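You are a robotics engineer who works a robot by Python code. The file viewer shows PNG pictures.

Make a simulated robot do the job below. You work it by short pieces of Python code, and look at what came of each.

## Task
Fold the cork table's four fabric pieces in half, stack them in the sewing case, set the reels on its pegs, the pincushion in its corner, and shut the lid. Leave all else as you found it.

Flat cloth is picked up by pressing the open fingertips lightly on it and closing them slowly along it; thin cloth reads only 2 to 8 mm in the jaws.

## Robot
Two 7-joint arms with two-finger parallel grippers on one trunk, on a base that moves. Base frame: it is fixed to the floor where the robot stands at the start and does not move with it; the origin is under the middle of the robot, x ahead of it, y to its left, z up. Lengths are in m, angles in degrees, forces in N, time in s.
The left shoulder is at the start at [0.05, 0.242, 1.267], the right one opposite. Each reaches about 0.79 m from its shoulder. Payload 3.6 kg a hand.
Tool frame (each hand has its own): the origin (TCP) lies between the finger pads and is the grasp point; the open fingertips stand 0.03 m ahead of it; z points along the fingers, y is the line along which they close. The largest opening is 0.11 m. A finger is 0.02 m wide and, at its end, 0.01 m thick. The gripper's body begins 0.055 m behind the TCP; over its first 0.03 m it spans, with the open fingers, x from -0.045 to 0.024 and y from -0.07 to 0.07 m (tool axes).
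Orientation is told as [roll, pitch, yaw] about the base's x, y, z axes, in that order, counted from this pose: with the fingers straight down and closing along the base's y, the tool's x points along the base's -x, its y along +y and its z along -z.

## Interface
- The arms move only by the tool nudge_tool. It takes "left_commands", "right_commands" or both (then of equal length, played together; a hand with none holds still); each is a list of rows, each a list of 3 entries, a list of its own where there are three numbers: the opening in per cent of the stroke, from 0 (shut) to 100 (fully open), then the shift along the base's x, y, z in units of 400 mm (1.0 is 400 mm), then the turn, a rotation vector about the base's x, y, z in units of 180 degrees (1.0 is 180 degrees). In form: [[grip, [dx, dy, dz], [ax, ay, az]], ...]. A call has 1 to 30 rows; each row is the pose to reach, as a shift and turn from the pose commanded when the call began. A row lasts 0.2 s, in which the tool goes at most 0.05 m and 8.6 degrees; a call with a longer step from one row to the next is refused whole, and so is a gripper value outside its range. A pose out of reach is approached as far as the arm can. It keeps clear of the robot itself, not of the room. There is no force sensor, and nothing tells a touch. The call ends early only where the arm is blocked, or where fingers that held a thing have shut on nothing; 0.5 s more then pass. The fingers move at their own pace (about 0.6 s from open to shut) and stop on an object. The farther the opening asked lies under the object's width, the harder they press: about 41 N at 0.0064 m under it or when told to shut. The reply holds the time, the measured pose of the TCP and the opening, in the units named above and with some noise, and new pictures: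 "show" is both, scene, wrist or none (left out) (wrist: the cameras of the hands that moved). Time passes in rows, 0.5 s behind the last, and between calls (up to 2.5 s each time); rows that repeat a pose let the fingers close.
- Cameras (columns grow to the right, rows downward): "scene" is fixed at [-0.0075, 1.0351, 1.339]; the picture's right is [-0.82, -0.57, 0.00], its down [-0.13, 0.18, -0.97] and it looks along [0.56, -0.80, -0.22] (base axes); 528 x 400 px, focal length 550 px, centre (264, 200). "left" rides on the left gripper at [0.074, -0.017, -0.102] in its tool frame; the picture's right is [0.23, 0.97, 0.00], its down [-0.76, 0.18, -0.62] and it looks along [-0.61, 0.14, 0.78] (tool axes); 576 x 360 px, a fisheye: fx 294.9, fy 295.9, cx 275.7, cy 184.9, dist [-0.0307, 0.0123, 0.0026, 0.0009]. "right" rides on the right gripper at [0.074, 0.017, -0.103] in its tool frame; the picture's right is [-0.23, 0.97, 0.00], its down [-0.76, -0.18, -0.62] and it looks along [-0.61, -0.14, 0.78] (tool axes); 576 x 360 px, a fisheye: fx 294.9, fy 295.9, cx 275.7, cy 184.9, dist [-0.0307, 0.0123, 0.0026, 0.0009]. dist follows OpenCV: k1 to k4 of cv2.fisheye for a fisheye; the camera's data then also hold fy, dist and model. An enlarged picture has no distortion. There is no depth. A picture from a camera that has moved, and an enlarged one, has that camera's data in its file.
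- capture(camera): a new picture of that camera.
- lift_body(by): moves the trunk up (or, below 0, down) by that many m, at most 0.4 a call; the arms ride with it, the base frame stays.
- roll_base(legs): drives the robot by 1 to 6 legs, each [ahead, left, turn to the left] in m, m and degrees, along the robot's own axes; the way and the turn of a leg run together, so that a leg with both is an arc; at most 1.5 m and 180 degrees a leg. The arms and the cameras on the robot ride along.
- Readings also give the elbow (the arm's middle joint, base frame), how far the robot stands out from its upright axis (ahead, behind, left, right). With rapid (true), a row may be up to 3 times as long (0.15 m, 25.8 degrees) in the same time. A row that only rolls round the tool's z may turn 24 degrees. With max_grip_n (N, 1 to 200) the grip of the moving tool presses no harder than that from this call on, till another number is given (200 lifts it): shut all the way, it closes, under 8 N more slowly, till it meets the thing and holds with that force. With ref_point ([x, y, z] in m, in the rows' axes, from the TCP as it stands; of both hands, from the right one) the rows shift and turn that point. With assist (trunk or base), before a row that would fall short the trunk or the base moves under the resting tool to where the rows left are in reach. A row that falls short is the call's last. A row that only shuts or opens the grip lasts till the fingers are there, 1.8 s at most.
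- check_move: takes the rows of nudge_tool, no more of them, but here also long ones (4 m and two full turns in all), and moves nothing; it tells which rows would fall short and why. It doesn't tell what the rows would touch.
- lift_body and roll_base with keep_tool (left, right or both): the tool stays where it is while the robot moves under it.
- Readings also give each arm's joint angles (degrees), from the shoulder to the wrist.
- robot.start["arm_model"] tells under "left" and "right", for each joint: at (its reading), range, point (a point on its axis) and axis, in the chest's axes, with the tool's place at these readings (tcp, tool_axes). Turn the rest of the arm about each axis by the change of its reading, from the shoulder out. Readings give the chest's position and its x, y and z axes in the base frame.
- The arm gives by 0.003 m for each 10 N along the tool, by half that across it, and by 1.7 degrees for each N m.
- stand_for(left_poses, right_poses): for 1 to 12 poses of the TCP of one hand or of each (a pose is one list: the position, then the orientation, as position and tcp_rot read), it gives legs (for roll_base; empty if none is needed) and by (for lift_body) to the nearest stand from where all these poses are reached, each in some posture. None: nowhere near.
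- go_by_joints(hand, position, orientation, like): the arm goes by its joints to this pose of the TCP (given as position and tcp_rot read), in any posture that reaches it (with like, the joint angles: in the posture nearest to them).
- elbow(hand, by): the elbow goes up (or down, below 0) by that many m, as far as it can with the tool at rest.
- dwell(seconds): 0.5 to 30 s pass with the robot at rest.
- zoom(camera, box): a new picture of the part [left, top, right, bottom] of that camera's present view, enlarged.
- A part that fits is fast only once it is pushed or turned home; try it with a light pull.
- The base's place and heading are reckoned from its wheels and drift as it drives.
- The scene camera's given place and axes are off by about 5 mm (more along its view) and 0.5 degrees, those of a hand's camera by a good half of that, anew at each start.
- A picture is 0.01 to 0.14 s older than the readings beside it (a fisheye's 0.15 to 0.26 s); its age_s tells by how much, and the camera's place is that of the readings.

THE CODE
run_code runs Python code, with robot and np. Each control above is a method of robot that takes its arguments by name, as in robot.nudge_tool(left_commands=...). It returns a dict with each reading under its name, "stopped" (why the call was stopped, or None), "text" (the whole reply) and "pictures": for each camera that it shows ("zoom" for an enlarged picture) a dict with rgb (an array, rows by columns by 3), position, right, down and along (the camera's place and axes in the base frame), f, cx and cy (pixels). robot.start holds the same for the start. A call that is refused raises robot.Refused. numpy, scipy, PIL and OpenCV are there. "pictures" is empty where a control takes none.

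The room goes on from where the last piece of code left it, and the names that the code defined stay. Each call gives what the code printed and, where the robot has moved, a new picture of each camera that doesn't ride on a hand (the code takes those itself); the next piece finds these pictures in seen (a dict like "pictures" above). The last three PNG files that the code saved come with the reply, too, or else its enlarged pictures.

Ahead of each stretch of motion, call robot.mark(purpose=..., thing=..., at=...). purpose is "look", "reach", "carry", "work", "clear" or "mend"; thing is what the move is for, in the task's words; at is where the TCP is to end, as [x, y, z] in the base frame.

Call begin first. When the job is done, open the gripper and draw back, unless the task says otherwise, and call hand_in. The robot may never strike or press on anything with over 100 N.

Request:
begin()

```text
The code runs in /workdir/runs/start0.
time_s: 0.0
left_position: [0.4724, 0.1803, 1.0135]
left_tcp_rot: [0.0, -0.2, -0.5]
left_width: 0.11
left_joint angles: [73.7, 37.9, -73.0, 100.1, 114.2, -118.5, 98.4]
left_elbow: [0.299, 0.412, 1.1801]
right_position: [0.3775, -0.1611, 0.9733]
right_tcp_rot: [0.2, 0.1, -0.1]
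right_width: 0.11
right_joint angles: [68.7, 42.8, -79.9, 119.7, -147.1, 112.6, -142.0]
right_elbow: [0.275, -0.4328, 1.1619]
trunk travel left (down, up): [-0.382, 0.381]
robot x, y, heading: [-0.0038, 0.0015, -0.0]
stands out: [0.53, 0.27, 0.48, 0.5]
chest position: [0.0309, -0.0, 1.2686]
chest axes: [[0.9964, 0.0, -0.0846], [0.0, 1.0, 0.0], [0.0846, 0.0, 0.9964]]
at 0 s; pictures: scene
```

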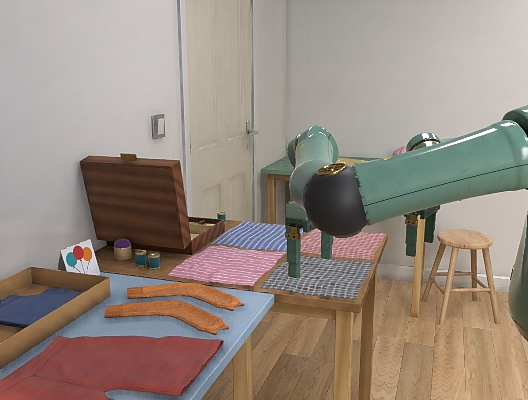

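```python
from PIL import Image
import json
print({k:(v if k not in('pictures',) else list(v.keys())) for k,v in robot.start.items()})
def save(p,name,s=1):
    im=Image.fromarray(p['rgb'])
    if s!=1: im=im.resize((im.width*s,im.height*s),Image.LANCZOS)
    im.save(name)
L=robot.capture(camera='left'); R=robot.capture(camera='right')
print(L['text'])
pl=L['pictures']['left']; pr=R['pictures']['right']
print({k:v for k,v in pl.items() if k!='rgb'})
save(pl,'l.png',2); save(pr,'r.png',2)
Z=robot.zoom(camera='scene',box=[60,130,400,330]); 
print({k:v for k,v in Z['pictures']['zoom'].items() if k!='rgb'})
save(Z['pictures']['zoom'],'z.png')
```

```text
{'stopped': None, 'text': 'time_s: 0.0\nleft_position: [0.4724, 0.1803, 1.0135]\nleft_tcp_rot: [0.0, -0.2, -0.5]\nleft_width: 0.11\nleft_joint angles: [73.7, 37.9, -73.0, 100.1, 114.2, -118.5, 98.4]\nleft_elbow: [0.299, 0.412, 1.1801]\nright_position: [0.3775, -0.1611, 0.9733]\nright_tcp_rot: [0.2, 0.1, -0.1]\nright_width: 0.11\nright_joint angles: [68.7, 42.8, -79.9, 119.7, -147.1, 112.6, -142.0]\nright_elbow: [0.275, -0.4328, 1.1619]\ntrunk travel left (down, up): [-0.382, 0.381]\nrobot x, y, heading: [-0.0038, 0.0015, -0.0]\nstands out: [0.53, 0.27, 0.48, 0.5]\nchest position: [0.0309, -0.0, 1.2686]\nchest axes: [[0.9964, 0.0, -0.0846], [0.0, 1.0, 0.0], [0.0846, 0.0, 0.9964]]', 'time_s': 0.0, 'left_position': [0.4724, 0.1803, 1.0135], 'left_tcp_rot': [0.0, -0.2, -0.5], 'left_width': 0.11, 'left_joint angles': [73.7, 37.9, -73.0, 100.1, 114.2, -118.5, 98.4], 'left_elbow': [0.299, 0.412, 1.1801], 'right_position': [0.3775, -0.1611, 0.9733], 'right_tcp_rot': [0.2, 0.1, -0.1], 'right_width': 0.11, 'right_joint angles': [68.7, 42.8, -79.9, 119.7, -147.1, 112.6, -142.0], 'right_elbow': [0.275, -0.4328, 1.1619], 'trunk travel left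 (down, up)': [-0.382, 0.381], 'robot x, y, heading': [-0.0038, 0.0015, -0.0], 'stands out': [0.53, 0.27, 0.48, 0.5], 'chest position': [0.0309, -0.0, 1.2686], 'chest axes': [[0.9964, 0.0, -0.0846], [0.0, 1.0, 0.0], [0.0846, 0.0, 0.9964]], 'pictures': ['scene', 'right', 'left'], 'arm_model': {'left': {'at': [73.69, 37.94, -73.0, 100.13, 114.15, -118.48, 98.37], 'range': [[-66.0, 170.0], [-23.0, 147.0], [-147.0, 147.0], [2.0, 144.0], [-164.0, 164.0], [-164.0, 164.0], [-172.0, 172.0]], 'point': [[0.0194, 0.1737, 0.0002], [0.0194, 0.2417, 0.0002], [0.0902, 0.2993, -0.0205], [0.2744, 0.4115, -0.0654], [0.3458, 0.3469, -0.0571], [0.4444, 0.1804, -0.0272], [0.4492, 0.1803, -0.0819]], 'axis': [[0.0, -1.0, 0.0], [0.2804, 0.0, 0.9599], [-0.757, -0.6148, 0.2211], [-0.0956, -0.2305, -0.9684], [-0.5032, 0.8506, -0.1528], [-0.8964, 0.1337, 0.4226], [-0.0883, 0.0004, 0.9961]], 'slides': [False, False, False, False, False, False, False], 'tcp': [0.4611, 0.1803, -0.2164], 'tool_axes': [[-0.9961, 0.0086, -0.0883], [0.0086, 1.0, 0.0003], [0.0883, -0.0004, -0.9961]]}, 'right': {'at': [68.7, 42.83, -79.91, 119.7, -147.12, 112.59, -141.99], 'range': [[-66.0, 170.0], [-23.0, 147.0], [-147.0, 147.0], [2.0, 144.0], [-164.0, 164.0], [-164.0, 164.0], [-172.0, 172.0]], 'point': [[0.0194, -0.1737, 0.0002], [0.0194, -0.2417, 0.0002], [0.0833, -0.3053, -0.0247], [0.2526, -0.4327, -0.0851], [0.3037, -0.3507, -0.0872], [0.3543, -0.1619, -0.0749], [0.3588, -0.1617, -0.1297]], 'axis': [[0.0, -1.0, 0.0], [-0.3628, 0.0, -0.9319], [0.6834, -0.6798, -0.2661], [0.2462, -0.1285, 0.9607], [0.2584, 0.964, 0.0627], [-0.4889, 0.6851, -0.54], [0.0826, 0.0035, -0.9966]], 'slides': [False, False, False, False, False, False, False], 'tcp': [0.37, -0.1612, -0.2643], 'tool_axes': [[-0.9966, 0.0019, -0.0826], [0.0016, 1.0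, 0.0036], [0.0826, 0.0035, -0.9966]]}}}
taken
{'position': array([0.3982, 0.1636, 1.1151]), 'right': array([-0.2193,  0.9757, -0.0016]), 'down': array([0.7603, 0.1719, 0.6265]), 'along': array([ 0.6116,  0.1361, -0.7794]), 'f': 294.9, 'cx': 275.7, 'cy': 184.9, 'fy': 295.9, 'dist': array([-0.0307,  0.0123,  0.0026,  0.0009]), 'model': 'fisheye', 'age_s': 0.236}
{'position': array([-0.0075,  1.0351,  1.339 ]), 'right': array([-0.8213, -0.5705,  0.    ]), 'down': array([-0.1282,  0.1845, -0.9744]), 'along': array([ 0.556 , -0.8003, -0.2247]), 'f': 853.3, 'cx': 316.8, 'cy': 153.4, 'age_s': 0.035}
at 0 s; pictures: l.png, r.png, z.png
```

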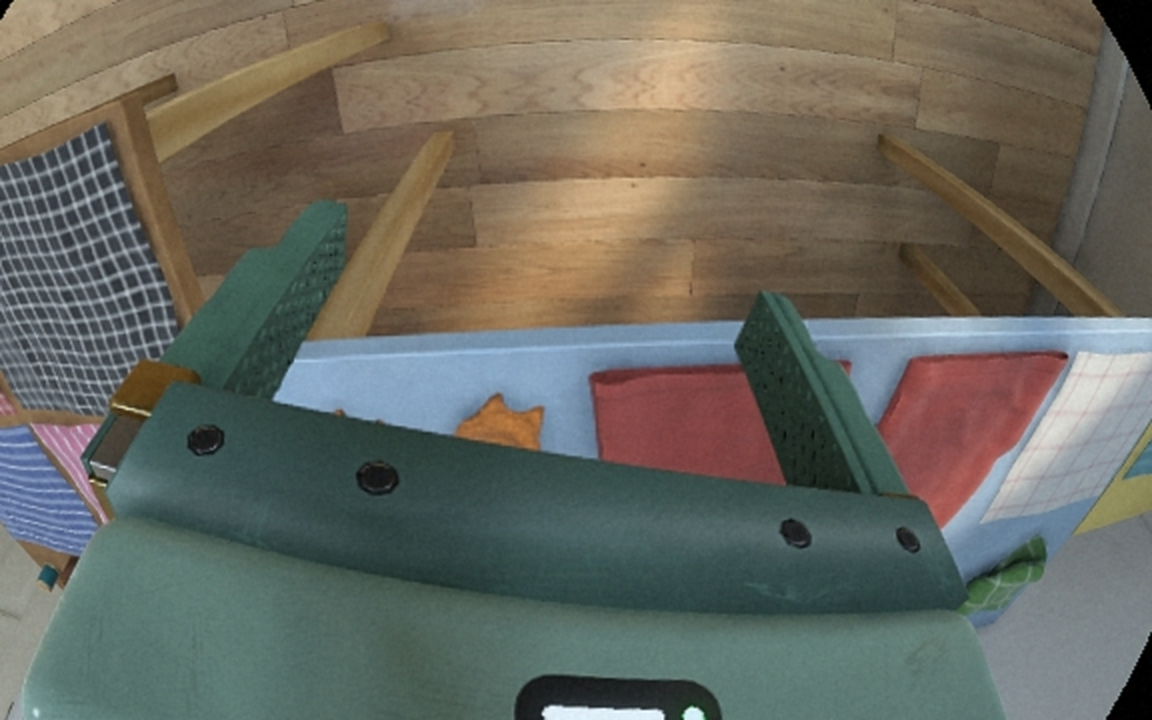

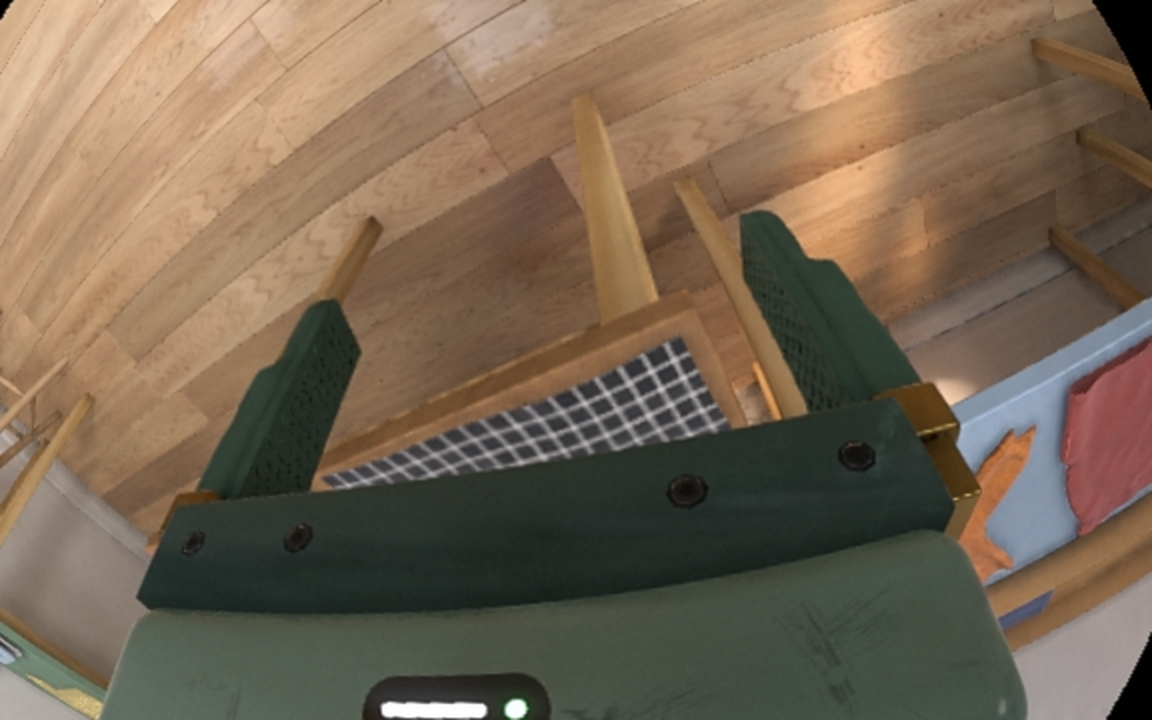

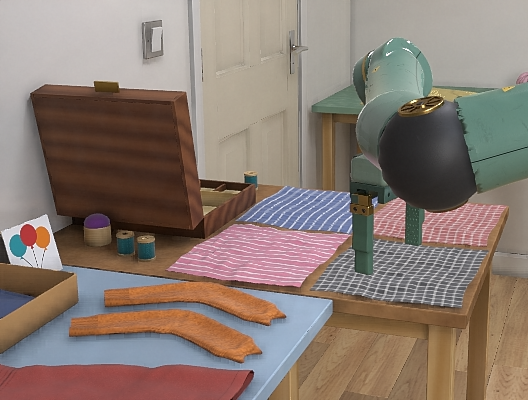

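```python
zs={}
for n,b in dict(a=[70,140,250,290],b=[150,190,280,290],c=[230,200,400,330]).items():
    Z=robot.zoom(camera='scene',box=b)['pictures']['zoom']; zs[n]=Z; save(Z,f'z{n}.png',2)
    print(n,{k:v for k,v in Z.items() if k!='rgb'},Z['rgb'].shape)
```

```text
a {'position': array([-0.0075,  1.0351,  1.339 ]), 'right': array([-0.8213, -0.5705,  0.    ]), 'down': array([-0.1282,  0.1845, -0.9744]), 'along': array([ 0.556 , -0.8003, -0.2247]), 'f': 1465.3, 'cx': 541.3, 'cy': 160.0, 'age_s': 0.035} (400, 528, 3)
b {'position': array([-0.0075,  1.0351,  1.339 ]), 'right': array([-0.8213, -0.5705,  0.    ]), 'down': array([-0.1282,  0.1845, -0.9744]), 'along': array([ 0.556 , -0.8003, -0.2247]), 'f': 2198.0, 'cx': 460.0, 'cy': 40.0, 'age_s': 0.035} (400, 528, 3)
c {'position': array([-0.0075,  1.0351,  1.339 ]), 'right': array([-0.8213, -0.5705,  0.    ]), 'down': array([-0.1282,  0.1845, -0.9744]), 'along': array([ 0.556 , -0.8003, -0.2247]), 'f': 1690.8, 'cx': 107.1, 'cy': 0.0, 'age_s': 0.035} (400, 528, 3)
at 0 s; pictures: za.png, zb.png, zc.png
```

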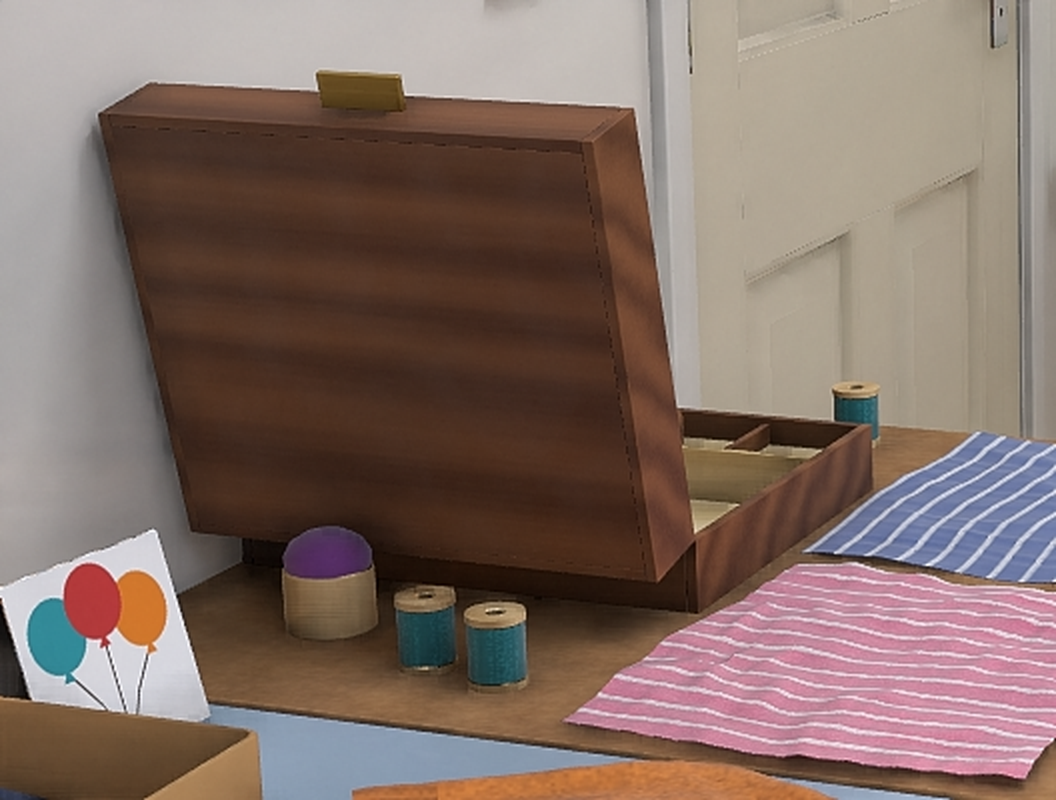

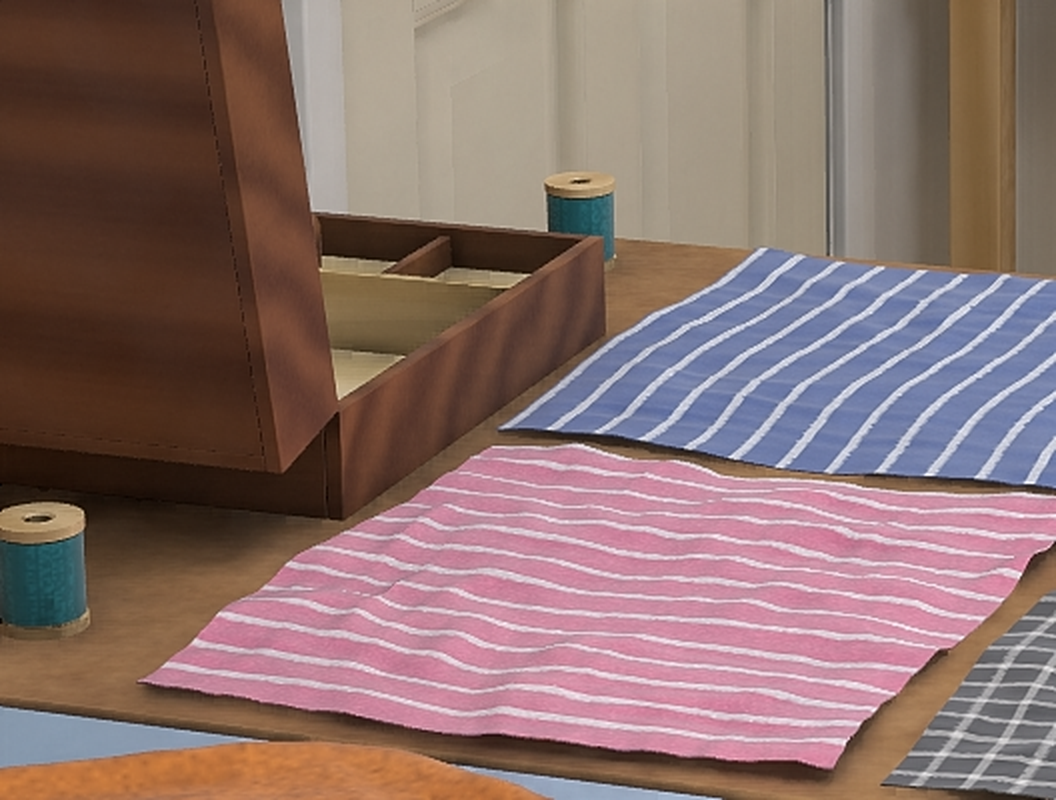

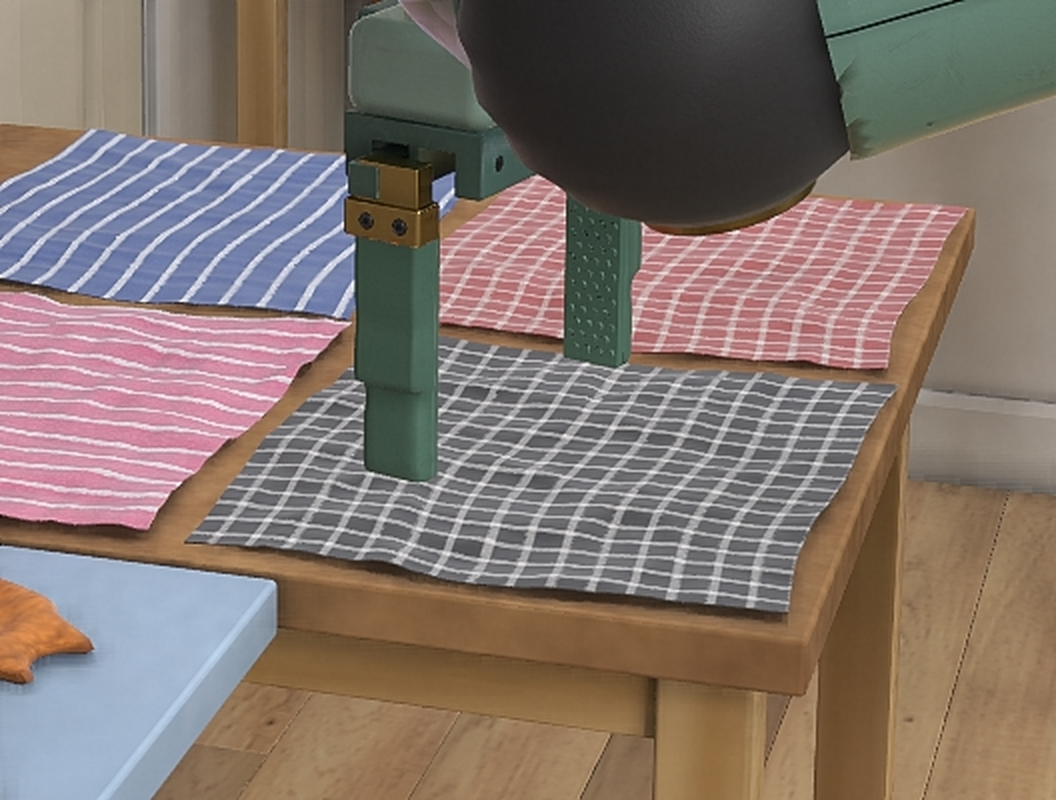

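```python
import cv2
from scipy.spatial.transform import Rotation as Rot
np.set_printoptions(precision=4,suppress=True,linewidth=150)
def ray(p,u,v):
    if p.get('model')=='fisheye':
        K=np.array([[p['f'],0,p['cx']],[0,p['fy'],p['cy']],[0,0,1]])
        xd=(u-p['cx'])/p['f']; yd=(v-p['cy'])/p['fy']; td=np.hypot(xd,yd); k=p['dist']; t=td
        for _ in range(20):
            f=t*(1+k[0]*t**2+k[1]*t**4+k[2]*t**6+k[3]*t**8)-td
            t-=f/(1+3*k[0]*t**2+5*k[1]*t**4+7*k[2]*t**6+9*k[3]*t**8)
        s=np.sin(t)/max(td,1e-9); d=np.array([xd*s,yd*s,np.cos(t)])
    else:
        d=np.array([(u-p['cx'])/p['f'],(v-p['cy'])/p['f'],1.])
    w=d[0]*np.array(p['right'])+d[1]*np.array(p['down'])+d[2]*np.array(p['along'])
    return np.array(p['position'],float),w/np.linalg.norm(w)
def proj(p,X):
    X=np.array(X,float)-p['position']; x,y,z=X@p['right'],X@p['down'],X@p['along']
    if p.get('model')=='fisheye':
        r=np.hypot(x,y); t=np.arctan2(r,z); k=p['dist']; td=t*(1+k[0]*t**2+k[1]*t**4+k[2]*t**6+k[3]*t**8)
        return np.array([p['cx']+p['f']*td*x/max(r,1e-9),p['cy']+p['fy']*td*y/max(r,1e-9)])
    return np.array([p['cx']+p['f']*x/z,p['cy']+p['f']*y/z])
def onz(p,u,v,z,s=1):
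    o,d=ray(p,(u+.5)/s-.5,(v+.5)/s-.5); return o+d*(z-o[2])/d[2]
def tri(obs):
    A=np.zeros((3,3));b=np.zeros(3);rs=[]
    for p,u,v,s in obs:
        o,d=ray(p,(u+.5)/s-.5,(v+.5)/s-.5); M=np.eye(3)-np.outer(d,d);A+=M;b+=M@o;rs.append((o,M))
    X=np.linalg.solve(A,b); return X,[round(float(np.linalg.norm(M@(X-o))),4) for o,M in rs]
print('gray corner',tri([(zs['c'],788,612,2),(pl,106,122,2),(pr,681,337,2)]))
print('gray corner2',tri([(zs['c'],895,385,2),(pr,323,478,2)]))
print('gray corner3',tri([(zs['c'],186,541,2),(pl,178,328,2)]))
print('table corner',tri([(zs['c'],808,640,2),(pl,122,98,2),(pr,693,307,2)]))
print('blue corner',tri([(zs['c'],274,582,2),(pl,298,355,2)]))
```

```text
gray corner (array([ 0.5114, -0.1127,  0.8021]), [0.0059, 0.0049, 0.0027])
gray corner2 (array([ 0.5871, -0.3891,  0.8005]), [0.0062, 0.0062])
gray corner3 (array([ 0.7413, -0.0853,  0.772 ]), [0.0413, 0.0413])
table corner (array([ 0.4968, -0.1022,  0.7966]), [0.0071, 0.0058, 0.0037])
blue corner (array([0.6423, 0.054 , 0.8422]), [0.0053, 0.0053])
at 0 s; pictures: none, as the robot has not moved
```

```python
Z0=0.80
pts=dict(
gray=[('c',788,612),('c',895,385),('c',186,541)],
red=[('c',887,369),('c',966,207)],
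pink=[('b',138,683),('b',833,770),('c',350,322),('b',490,447)],
blue=[('b',498,429),('b',762,247),('c',355,316)],
case=[('b',342,519),('b',606,337),('a',243,565)],
reel=[('a',497,685),('a',427,667),('b',582,262)],
pin=[('a',331,625)],
table=[('c',808,640),('c',975,210),('b',620,238),('a',180,592),('b',0,695)])
for k,v in pts.items():
    print(k,[onz(zs[n],u,w,Z0,2).round(3).tolist() for n,u,w in v])
def vert(p,u,v,xy,s=2):
    o,d=ray(p,(u+.5)/s-.5,(v+.5)/s-.5); t=(np.array(xy)-o[:2])@d[:2]/(d[:2]@d[:2]); return o+t*d
c1=onz(zs['b'],342,519,Z0,2); print(vert(zs['b'],340,403,c1[:2]))
c2=onz(zs['b'],606,337,Z0,2); print(vert(zs['b'],603,238,c2[:2]))
r=onz(zs['a'],497,685,Z0,2); print(vert(zs['a'],495,611,r[:2]), np.linalg.norm(r-zs['a']['position']), 62/2/1465*((r-zs['a']['position'])@zs['a']['along']))
r=onz(zs['a'],331,625,Z0,2); print(vert(zs['a'],328,527,r[:2]),vert(zs['a'],328,568,r[:2]), 93/2/1465*((r-zs['a']['position'])@zs['a']['along']))
im=Image.fromarray(robot.start['pictures']['scene']['rgb'])
Z=robot.zoom(camera='scene',box=[240,120,528,330])['pictures']['zoom']; save(Z,'z.png',2); zs['d']=Z
Z=robot.zoom(camera='scene',box=[0,220,240,400])['pictures']['zoom']; save(Z,'z2.png',2); zs['e']=Z
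```

```text
gray [[0.522, -0.126, 0.8], [0.597, -0.401, 0.8], [0.761, -0.05, 0.8]]
red [[0.609, -0.421, 0.8], [0.686, -0.702, 0.8]]
pink [[1.023, 0.022, 0.8], [0.781, -0.05, 0.8], [0.86, -0.333, 0.8], [1.095, -0.249, 0.8]]
blue [[1.108, -0.27, 0.8], [1.189, -0.557, 0.8], [0.863, -0.343, 0.8]]
case [[1.083, -0.148, 0.8], [1.155, -0.398, 0.8], [1.368, -0.059, 0.8]]
reel [[1.09, 0.002, 0.8], [1.142, 0.003, 0.8], [1.242, -0.488, 0.8]]
pin [[1.238, -0.015, 0.8]]
table [[0.503, -0.106, 0.8], [0.68, -0.699, 0.8], [1.254, -0.532, 0.8], [1.357, -0.004, 0.8], [1.053, 0.057, 0.8]]
[ 1.0826 -0.1488  0.8461]
[ 1.1555 -0.3979  0.8446]
[1.0895 0.001  0.8413] 1.601020686588676 0.03297796473704082
[ 1.2374 -0.0157  0.8576] [ 1.2383 -0.0147  0.8336] 0.052494787814515026
at 0 s; pictures: z.png, z2.png
```

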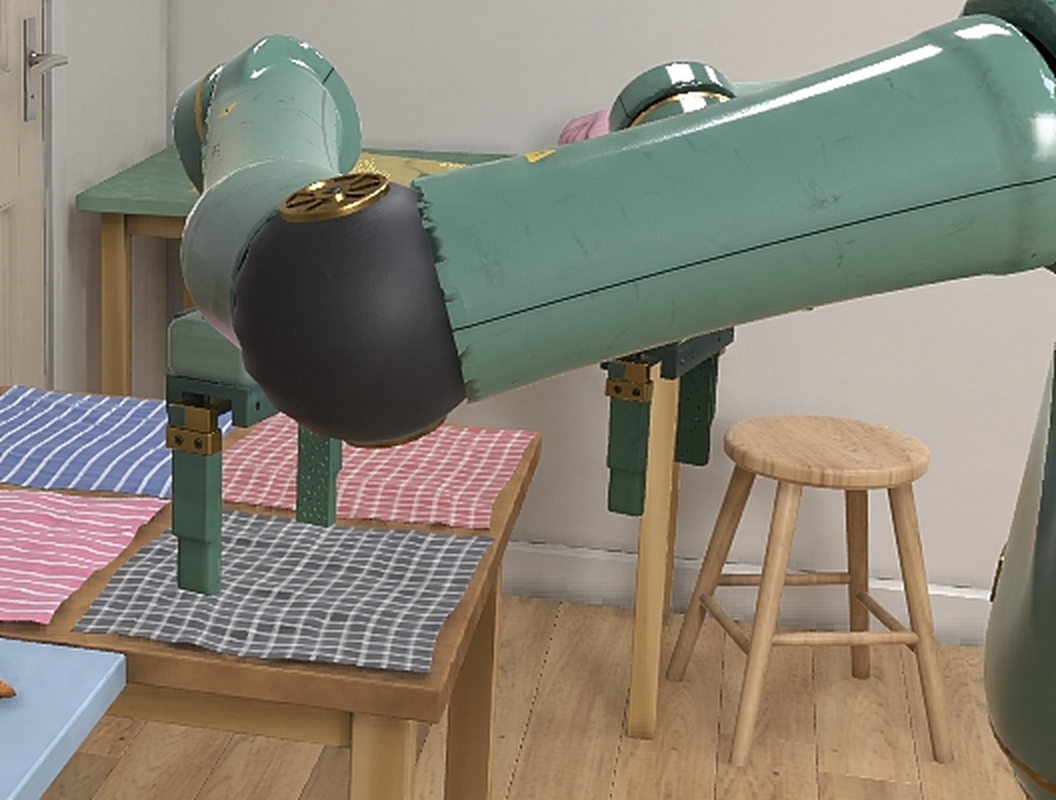

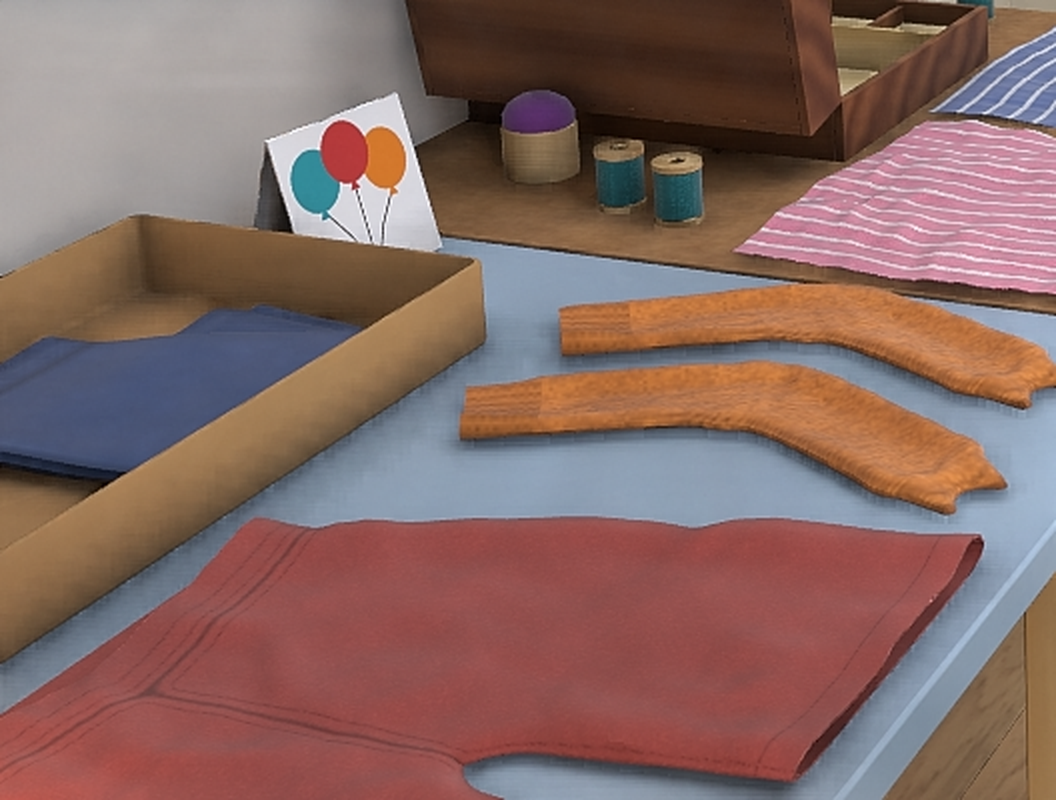

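```python
sc=robot.start['pictures']['scene']
print('stool feet',[onz(zs['d'],u,v,0,2).round(2).tolist() for u,v in [(676,678),(740,765),(943,760),(861,676)]])
print('green legs',[onz(zs['d'],u,v,0,2).round(2).tolist() for u,v in [(642,737)]])
print('wall base',[onz(zs['d'],u,v,0,2).round(2).tolist() for u,v in [(505,597),(980,645)]])
g=onz(zs['d'],642,737,0,2)
for z in (0.7,0.75,0.8,0.85):
    print(z,'green top',[onz(zs['d'],u,v,z,2).round(2).tolist() for u,v in [(77,196),(167,149),(520,156)]])
print('blue',[onz(zs['e'],u,v,.842,2).round(2).tolist() for u,v in [(445,238),(1050,315),(1050,520),(860,780),(440,248),(485,340)]])
Z=robot.zoom(camera='scene',box=[150,0,400,250])['pictures']['zoom']; save(Z,'z.png',2); zs['f']=Z
Z=robot.zoom(camera='scene',box=[330,230,528,400])['pictures']['zoom']; save(Z,'z2.png',2); zs['g']=Z
Z=robot.zoom(camera='right',box=[0,100,200,360])['pictures']['zoom']; save(Z,'z3.png',2); zs['h']=Z
```

```text
stool feet [[0.97, -2.06, 0.0], [0.78, -1.8, 0.0], [0.53, -1.99, 0.0], [0.72, -2.25, 0.0]]
green legs [[0.93, -1.81, 0.0]]
wall base [[1.35, -2.25, 0.0], [0.58, -2.5, 0.0]]
0.7 green top [[2.13, -2.0, 0.7], [2.31, -2.59, 0.7], [1.64, -2.93, 0.7]]
0.75 green top [[1.96, -1.76, 0.75], [2.13, -2.31, 0.75], [1.52, -2.62, 0.75]]
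0.8 green top [[1.79, -1.52, 0.8], [1.95, -2.03, 0.8], [1.39, -2.31, 0.8]]
0.85 green top [[1.63, -1.29, 0.85], [1.77, -1.74, 0.85], [1.26, -2.0, 0.85]]
blue [[1.1, 0.18, 0.84], [0.73, 0.07, 0.84], [0.59, 0.26, 0.84], [0.53, 0.46, 0.84], [1.08, 0.19, 0.84], [0.96, 0.27, 0.84]]
at 0 s; pictures: z.png, z2.png, z3.png
```

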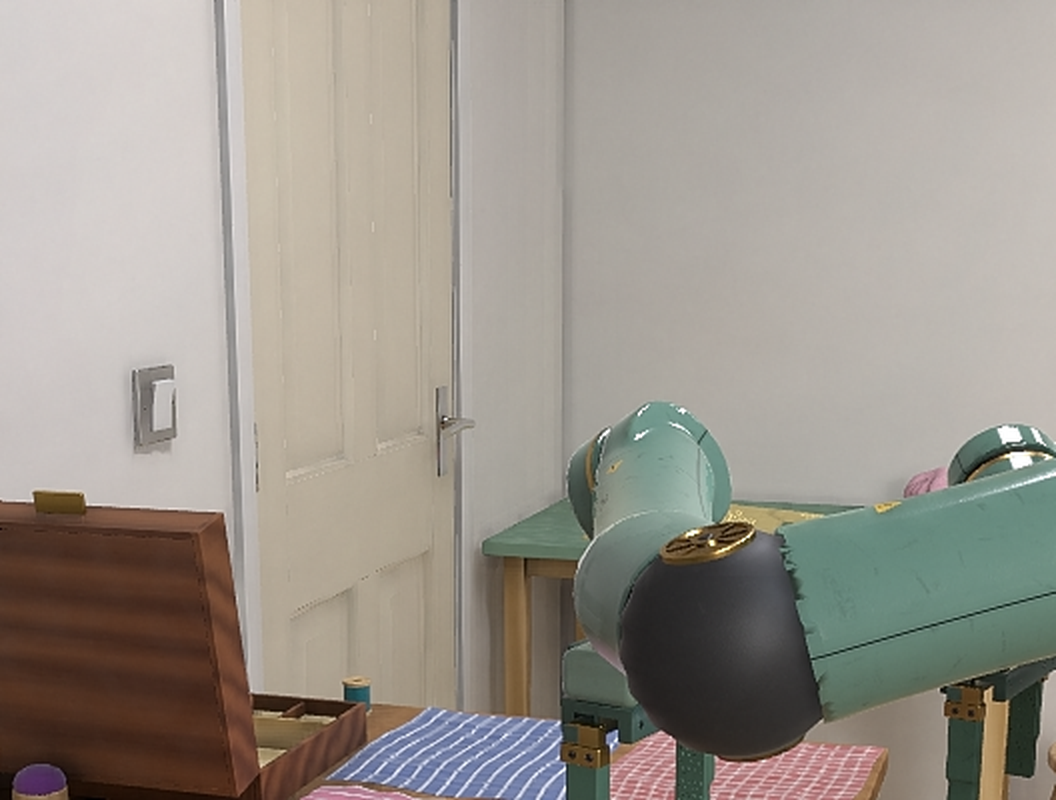

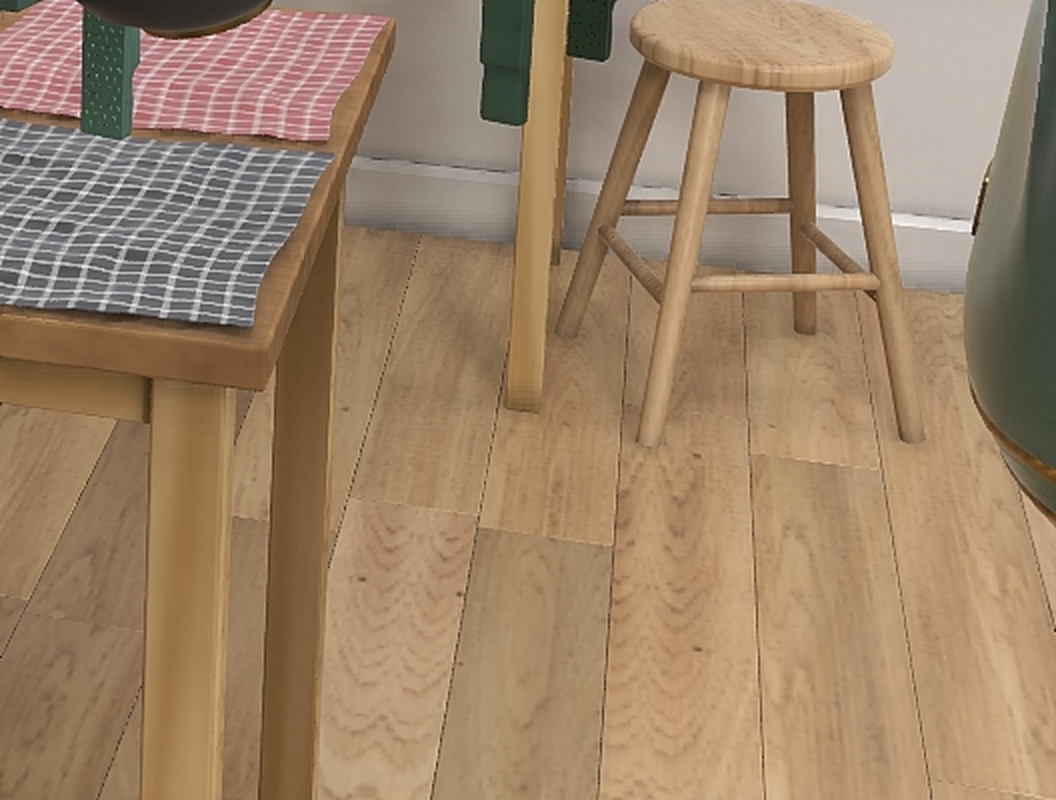

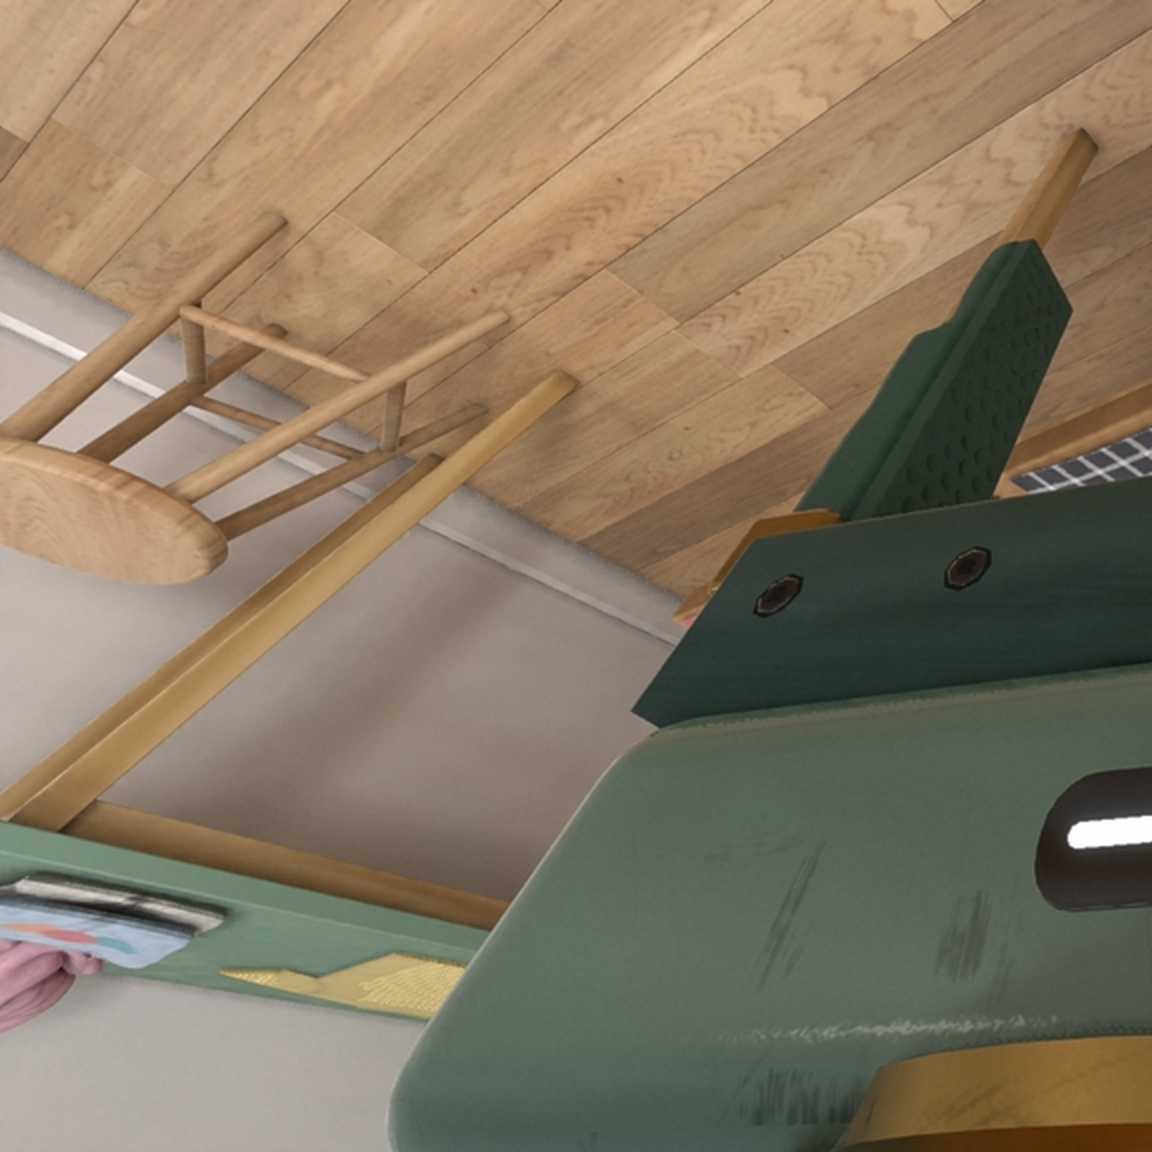

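```python
B=np.array([0.68,-0.699,0]); TH=np.radians(16.5)
RT=Rot.from_euler('z',TH).as_matrix()
def T(X): return RT.T@(np.array(X,float)-B)
def W(U): return RT@np.array(U,float)+B
def onu(p,u,v,uu,s=2):
    o,d=ray(p,(u+.5)/s-.5,(v+.5)/s-.5); o=T(o); d=RT.T@d; return o+d*(uu-o[0])/d[0]
for n,(u,v) in dict(hinge=(694,540),lidbackbottom=(658,582),lidtopfront=(635,108),lidtopback=(590,142)).items(): print(n,onu(zs['a'],u,v,0.543))
for n,(u,v) in dict(lidbackbottom=(192,530),lidtopfront=(152,83),lidtopback=(99,114),casebottom=(243,565)).items(): print(n,onu(zs['a'],u,v,0.843))
for n,(u,v) in dict(t1=(316,71),t2=(402,75),t3=(404,110)).items(): print(n,onu(zs['a'],u,v,0.67),onu(zs['a'],u,v,0.715))
print('rim',[T(onz(zs['b'],u,v,0.845,2)) for u,v in [(340,403),(603,238),(445,237),(385,272),(500,290),(322,271),(315,213)]])
print('wall?',[T(onz(zs['a'],u,v,0.8,2)) for u,v in [(180,592),(243,565)]])
print('switch',onu(zs['f'],155,405,0.87),'handle',onu(zs['f'],445,425,0.87),onu(zs['f'],472,423,0.82), 'corner',onu(zs['f'],565,300,0.87))
for x in (0.6,0.7,0.8,0.9,1.0):
    r=robot.stand_for(left_poses=[[x,0.1,0.83,0,0,0]],right_poses=[[x,-0.1,0.83,0,0,0]])
    print(x,r['text'])
for x in (0.6,0.7,0.8,0.9):
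    r=robot.check_move(left_commands=[[100,[(x-0.4724)/.4,0,(0.83-1.0135)/.4],[0,0,0]]])
    print(x,r['text'])
```

```text
hinge [0.543  0.4146 0.8438]
lidbackbottom [0.543  0.461  0.8332]
lidtopfront [0.543  0.4689 1.0993]
lidtopback [0.543  0.5206 1.0893]
lidbackbottom [0.843  0.4627 0.8348]
lidtopfront [0.843  0.4701 1.099 ]
lidtopback [0.843  0.519  1.0888]
casebottom [0.843  0.4152 0.799 ]
t1 [0.67   0.5719 1.1274] [0.715  0.5028 1.116 ]
t2 [0.67   0.4904 1.1142] [0.715  0.4168 1.1021]
t3 [0.67   0.4902 1.0952] [0.715  0.4166 1.0821]
rim [array([0.5439, 0.4099, 0.845 ]), array([0.5409, 0.155 , 0.845 ]), array([0.6065, 0.1749, 0.845 ]), array([0.607 , 0.2349, 0.845 ]), array([0.5498, 0.2454, 0.845 ]), array([0.6329, 0.2417, 0.845 ]), array([0.6781, 0.1555, 0.845 ])]
wall? [array([0.8462, 0.4739, 0.8   ]), array([0.8411, 0.4179, 0.8   ])]
switch [ 0.87   -0.0022  1.1429] handle [ 0.87   -1.0122  1.0185] [ 0.82   -1.0105  1.0237] corner [ 0.87   -1.7584  1.206 ]
0.6 legs: []
by: -0.3
0.7 legs: [[0.15, 0.0, 0.0]]
by: -0.2
0.8 legs: [[0.225, 0.0, 0.0]]
by: -0.2
0.9 legs: [[0.3, 0.075, 0.0]]
by: -0.3
1.0 legs: [[0.45, 0.15, 0.0], [0.0, 0.0, -15.0]]
by: -0.1
0.6 every row is in reach
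0.7 left hand would fall short: row 1 (row 1: the arm is stretched; short by 0.1 m and 0.0 degrees; the last pose is in reach with the trunk moved by -0.3 m; with assist the robot looks for a place from which the rows are in reach)
0.8 left hand would fall short: row 1 (row 1: the arm is stretched; short by 0.194 m and 0.0 degrees; no clear posture reaches the last pose from here; it does with the base 0.1 m ahead and 0.0 to the left and the trunk moved by -0.3; with assist the robot looks for a place from which the rows are in reach)
0.9 left hand would fall short: row 1 (row 1: the arm is stretched; short by 0.287 m and 0.0 degrees; no clear posture reaches the last pose from here; it does with the base 0.2 m ahead and 0.0 to the left and the trunk moved by -0.3; with assist the robot looks for a place from which the rows are in reach)
at 0 s; pictures: scene
```

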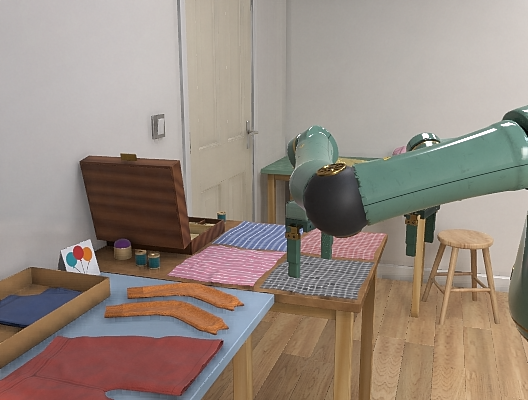

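```python
for z in (0.83,0.7,0.95):
  for x in np.arange(0.58,0.82,0.02):
    r=robot.check_move(left_commands=[[100,[(x-0.4724)/.4,(0.242-0.1803)/.4,(z-1.0135)/.4],[0,0,0]]])
    t=r['text']; i=t.find('degrees;')
    print(z,round(x,2),t[i+8:t.find('with assist')] if i>0 else t)
print(r.keys())
# floor map from right + left camera
def topmap(p,z,u0,u1,v0,v1,res,TT=None):
    us=np.arange(u0,u1,res); vs=np.arange(v1,v0,-res); U,V=np.meshgrid(us,vs)
    P=np.stack([U,V,np.full_like(U,z)],-1)@RT.T+B
    X=P-p['position']; x,y,zz=X@p['right'],X@p['down'],X@p['along']
    if p.get('model')=='fisheye':
        r=np.hypot(x,y); t=np.arctan2(r,zz); k=p['dist']; td=t*(1+k[0]*t**2+k[1]*t**4+k[2]*t**6+k[3]*t**8)
        mx=p['cx']+p['f']*td*x/np.maximum(r,1e-9); my=p['cy']+p['fy']*td*y/np.maximum(r,1e-9); mx[t>1.4]=-10
    else:
        mx=p['cx']+p['f']*x/zz; my=p['cy']+p['f']*y/zz; mx[zz<=0]=-10
    return cv2.remap(p['rgb'],mx.astype('f4'),my.astype('f4'),cv2.INTER_CUBIC)
def grid(im,u0,u1,v0,v1,res,step):
    im=im.copy()
    for u in np.arange(np.ceil(u0/step)*step,u1,step):
        x=int(round((u-u0)/res)); cv2.line(im,(x,0),(x,8),(255,255,0),1); cv2.putText(im,f'{u:.2f}',(x+2,20),0,0.4,(255,255,0),1)
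        for v in np.arange(np.ceil(v0/step)*step,v1,step):
            y=int(round((v1-v)/res)); cv2.drawMarker(im,(x,y),(255,255,0),cv2.MARKER_CROSS,6,1)
    for v in np.arange(np.ceil(v0/step)*step,v1,step):
        y=int(round((v1-v)/res)); cv2.putText(im,f'{v:.2f}',(2,y-2),0,0.4,(255,255,0),1)
    return im
a=(-1.2,1.0,-1.5,1.3,0.004)
Image.fromarray(np.hstack([grid(topmap(pr,0,*a),*a,0.25),grid(topmap(sc,0,*a),*a,0.25)])).save('floor.png')
```

```text
0.83 0.58 every row is in reach
0.83 0.6 every row is in reach
0.83 0.62  the last pose is in reach with the trunk moved by -0.1 m; 
0.83 0.64  the last pose is in reach with the trunk moved by -0.15 m; 
0.83 0.66  the last pose is in reach with the trunk moved by -0.2 m; 
0.83 0.68  the last pose is in reach with the trunk moved by -0.25 m; 
0.83 0.7  the last pose is in reach with the trunk moved by -0.25 m; 
0.83 0.72  the last pose is in reach with the trunk moved by -0.3 m; 
0.83 0.74  the last pose is in reach with the trunk moved by -0.25 m; 
0.83 0.76  the last pose is in reach with the trunk moved by -0.3 m; 
0.83 0.78  the last pose is in reach with the trunk moved by -0.35 m; 
0.83 0.8  no clear posture reaches the last pose from here; it does with the base 0.1 m ahead and 0.0 to the left and the trunk moved by -0.3; 
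0.7 0.58  the last pose is in reach with the trunk moved by -0.15 m; 
0.7 0.6  the last pose is in reach with the trunk moved by -0.15 m; 
0.7 0.62  the last pose is in reach with the trunk moved by -0.2 m; 
0.7 0.64  the last pose is in reach with the trunk moved by -0.2 m; 
0.7 0.66  the last pose is in reach with the trunk moved by -0.25 m; 
0.7 0.68  the last pose is in reach with the trunk moved by -0.25 m; 
0.7 0.7  the last pose is in reach with the trunk moved by -0.3 m; 
0.7 0.72  the last pose is in reach with the trunk moved by -0.35 m; 
0.7 0.74  the last pose is in reach with the trunk moved by -0.35 m; 
0.7 0.76  the last pose is in reach with the trunk moved by -0.3 m; 
0.7 0.78  the last pose is in reach with the trunk moved by -0.35 m; 
0.7 0.8  no clear posture reaches the last pose from here; it does with the base 0.1 m ahead and 0.0 to the left and the trunk moved by -0.3; 
0.95 0.58 every row is in reach
0.95 0.6 every row is in reach
0.95 0.62 every row is in reach
0.95 0.64 every row is in reach
0.95 0.66  the last pose is in reach with the trunk moved by -0.05 m; 
0.95 0.68  the last pose is in reach with the trunk moved by -0.1 m; 
0.95 0.7  the last pose is in reach with the trunk moved by -0.15 m; 
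0.95 0.72  the last pose is in reach with the trunk moved by -0.25 m; 
0.95 0.74  the last pose is in reach with the trunk moved by -0.3 m; 
0.95 0.76  no clear posture reaches the last pose from here; it does with the base 0.1 m ahead and 0.0 to the left and the trunk moved by -0.3; 
0.95 0.78  no clear posture reaches the last pose from here; it does with the base 0.1 m ahead and 0.0 to the left and the trunk moved by -0.3; 
0.95 0.8  no clear posture reaches the last pose from here; it does with the base 0.2 m ahead and 0.0 to the left and the trunk moved by -0.15; 
dict_keys(['stopped', 'text', 'left hand would fall short', 'pictures'])
at 0 s; pictures: scene, floor.png
```

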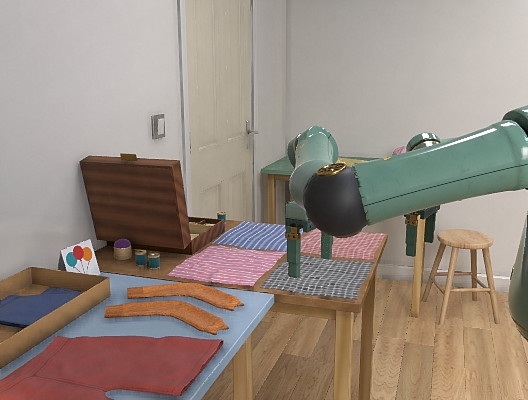

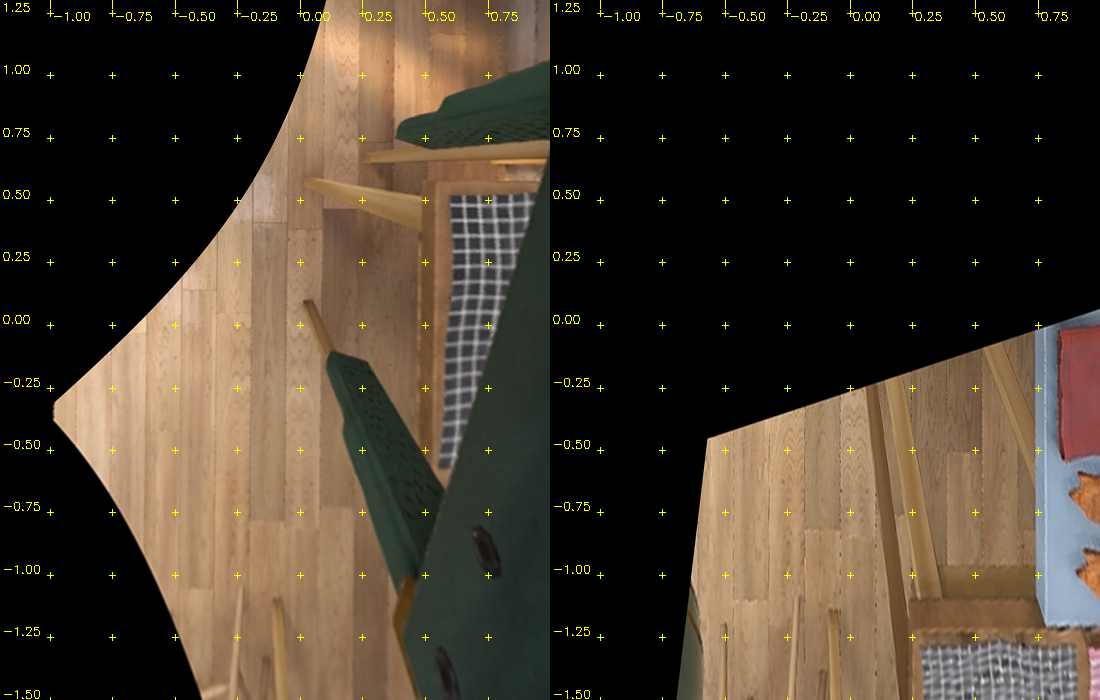

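```python
def wrap(a): return (a+180)%360-180
state=dict(robot.start)
def upd(r):
    for k,v in r.items():
        if k not in('pictures','text'): state[k]=v
    return r
def baseT():
    x,y,h=state['robot x, y, heading']; t=T([x,y,0]); return np.array([t[0],t[1],wrap(h-np.degrees(TH))])
def leg(a,b):
    th=np.radians(wrap(b[2]-a[2])); h=np.radians(a[2])
    d=np.array([[np.cos(h),np.sin(h)],[-np.sin(h),np.cos(h)]])@(np.array(b[:2])-a[:2])
    if abs(th)>1e-6:
        V=np.array([[np.sin(th),-(1-np.cos(th))],[1-np.cos(th),np.sin(th)]])/th; d=np.linalg.solve(V,d)
    return [round(float(d[0]),4),round(float(d[1]),4),round(float(np.degrees(th)),2)]
def drive(pts,**kw):
    a=baseT(); legs=[]
    for b in pts: legs.append(leg(np.array(a,float),np.array(b,float))); a=b
    r=upd(robot.roll_base(legs=legs,**kw)); print(legs,'stopped',r['stopped'],'base',baseT()); return r
robot.mark(purpose='reach',thing='blue fabric piece',at=W([0.41,0.0,0.97]).round(3).tolist())
r=drive([(-0.47,-0.05,15),(-0.02,-0.46,78),(0.25,-0.40,90)])
print(r['text'])
```

```text
[[-0.0013, -0.9276, 31.5], [0.013, -0.6404, 63.0], [0.0881, -0.2627, 12.0]] stopped None base [ 0.2472 -0.3556 93.4   ]
time_s: 10.9
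left_position: [0.683, -0.5908, 1.0131]
left_tcp_rot: [-0.1, -0.2, 109.5]
left_width: 0.11
left_joint angles: [73.7, 37.9, -73.0, 100.1, 114.2, -118.5, 98.3]
left_elbow: [0.527, -0.833, 1.1801]
right_position: [1.0369, -0.5629, 0.9737]
right_tcp_rot: [0.1, 0.2, 109.9]
right_width: 0.11
right_joint angles: [68.7, 42.9, -79.9, 119.6, -147.1, 112.5, -142.1]
right_elbow: [1.328, -0.5662, 1.162]
trunk travel left (down, up): [-0.382, 0.381]
robot x, y, heading: [1.018, -0.9698, 109.9]
stands out: [0.53, 0.3, 0.48, 0.5]
chest position: [1.0038, -0.9445, 1.2686]
chest axes: [[-0.3409, 0.9363, -0.0841], [-0.9396, -0.3422, -0.0012], [-0.0299, 0.0786, 0.9965]]
cut short: leg 2
at 11 s; pictures: scene
```

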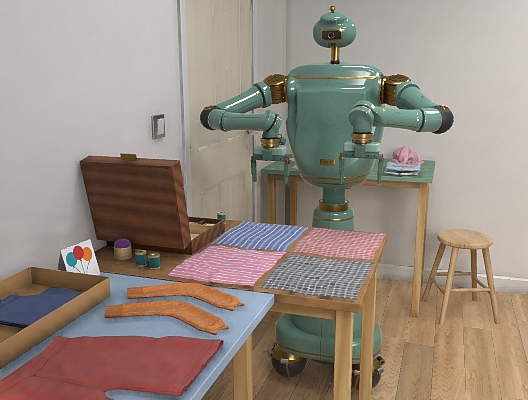

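```python
print({k:v for k,v in r.items() if k not in('pictures','text')})
s1=robot.capture(camera='scene')['pictures']['scene']
d=np.abs(cv2.GaussianBlur(s1['rgb'].astype('f4'),(3,3),0)-cv2.GaussianBlur(sc['rgb'].astype('f4'),(3,3),0)).max(-1)
Z=robot.zoom(camera='scene',box=[130,0,528,400])['pictures']['zoom']; zs['rob']=Z
Image.fromarray(np.hstack([Z['rgb'],np.repeat(np.clip(d*4,0,255).astype('u1')[...,None],3,-1)])).resize((1584,600),Image.LANCZOS).save('z.png')
pl=robot.capture(camera='left')['pictures']['left']; pr=robot.capture(camera='right')['pictures']['right']
save(pl,'l.png',2); save(pr,'r.png',2)
print(proj(s1,state['left_position']),proj(s1,state['right_position']))
```

```text
{'stopped': None, 'time_s': 10.9, 'left_position': [0.683, -0.5908, 1.0131], 'left_tcp_rot': [-0.1, -0.2, 109.5], 'left_width': 0.11, 'left_joint angles': [73.7, 37.9, -73.0, 100.1, 114.2, -118.5, 98.3], 'left_elbow': [0.527, -0.833, 1.1801], 'right_position': [1.0369, -0.5629, 0.9737], 'right_tcp_rot': [0.1, 0.2, 109.9], 'right_width': 0.11, 'right_joint angles': [68.7, 42.9, -79.9, 119.6, -147.1, 112.5, -142.1], 'right_elbow': [1.328, -0.5662, 1.162], 'trunk travel left (down, up)': [-0.382, 0.381], 'robot x, y, heading': [1.018, -0.9698, 109.9], 'stands out': [0.53, 0.3, 0.48, 0.5], 'chest position': [1.0038, -0.9445, 1.2686], 'chest axes': [[-0.3409, 0.9363, -0.0841], [-0.9396, -0.3422, -0.0012], [-0.0299, 0.0786, 0.9965]], 'cut short': 'leg 2'}
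[376.6492 177.8295] [279.2522 179.4042]
at 11 s; pictures: z.png, l.png, r.png
```

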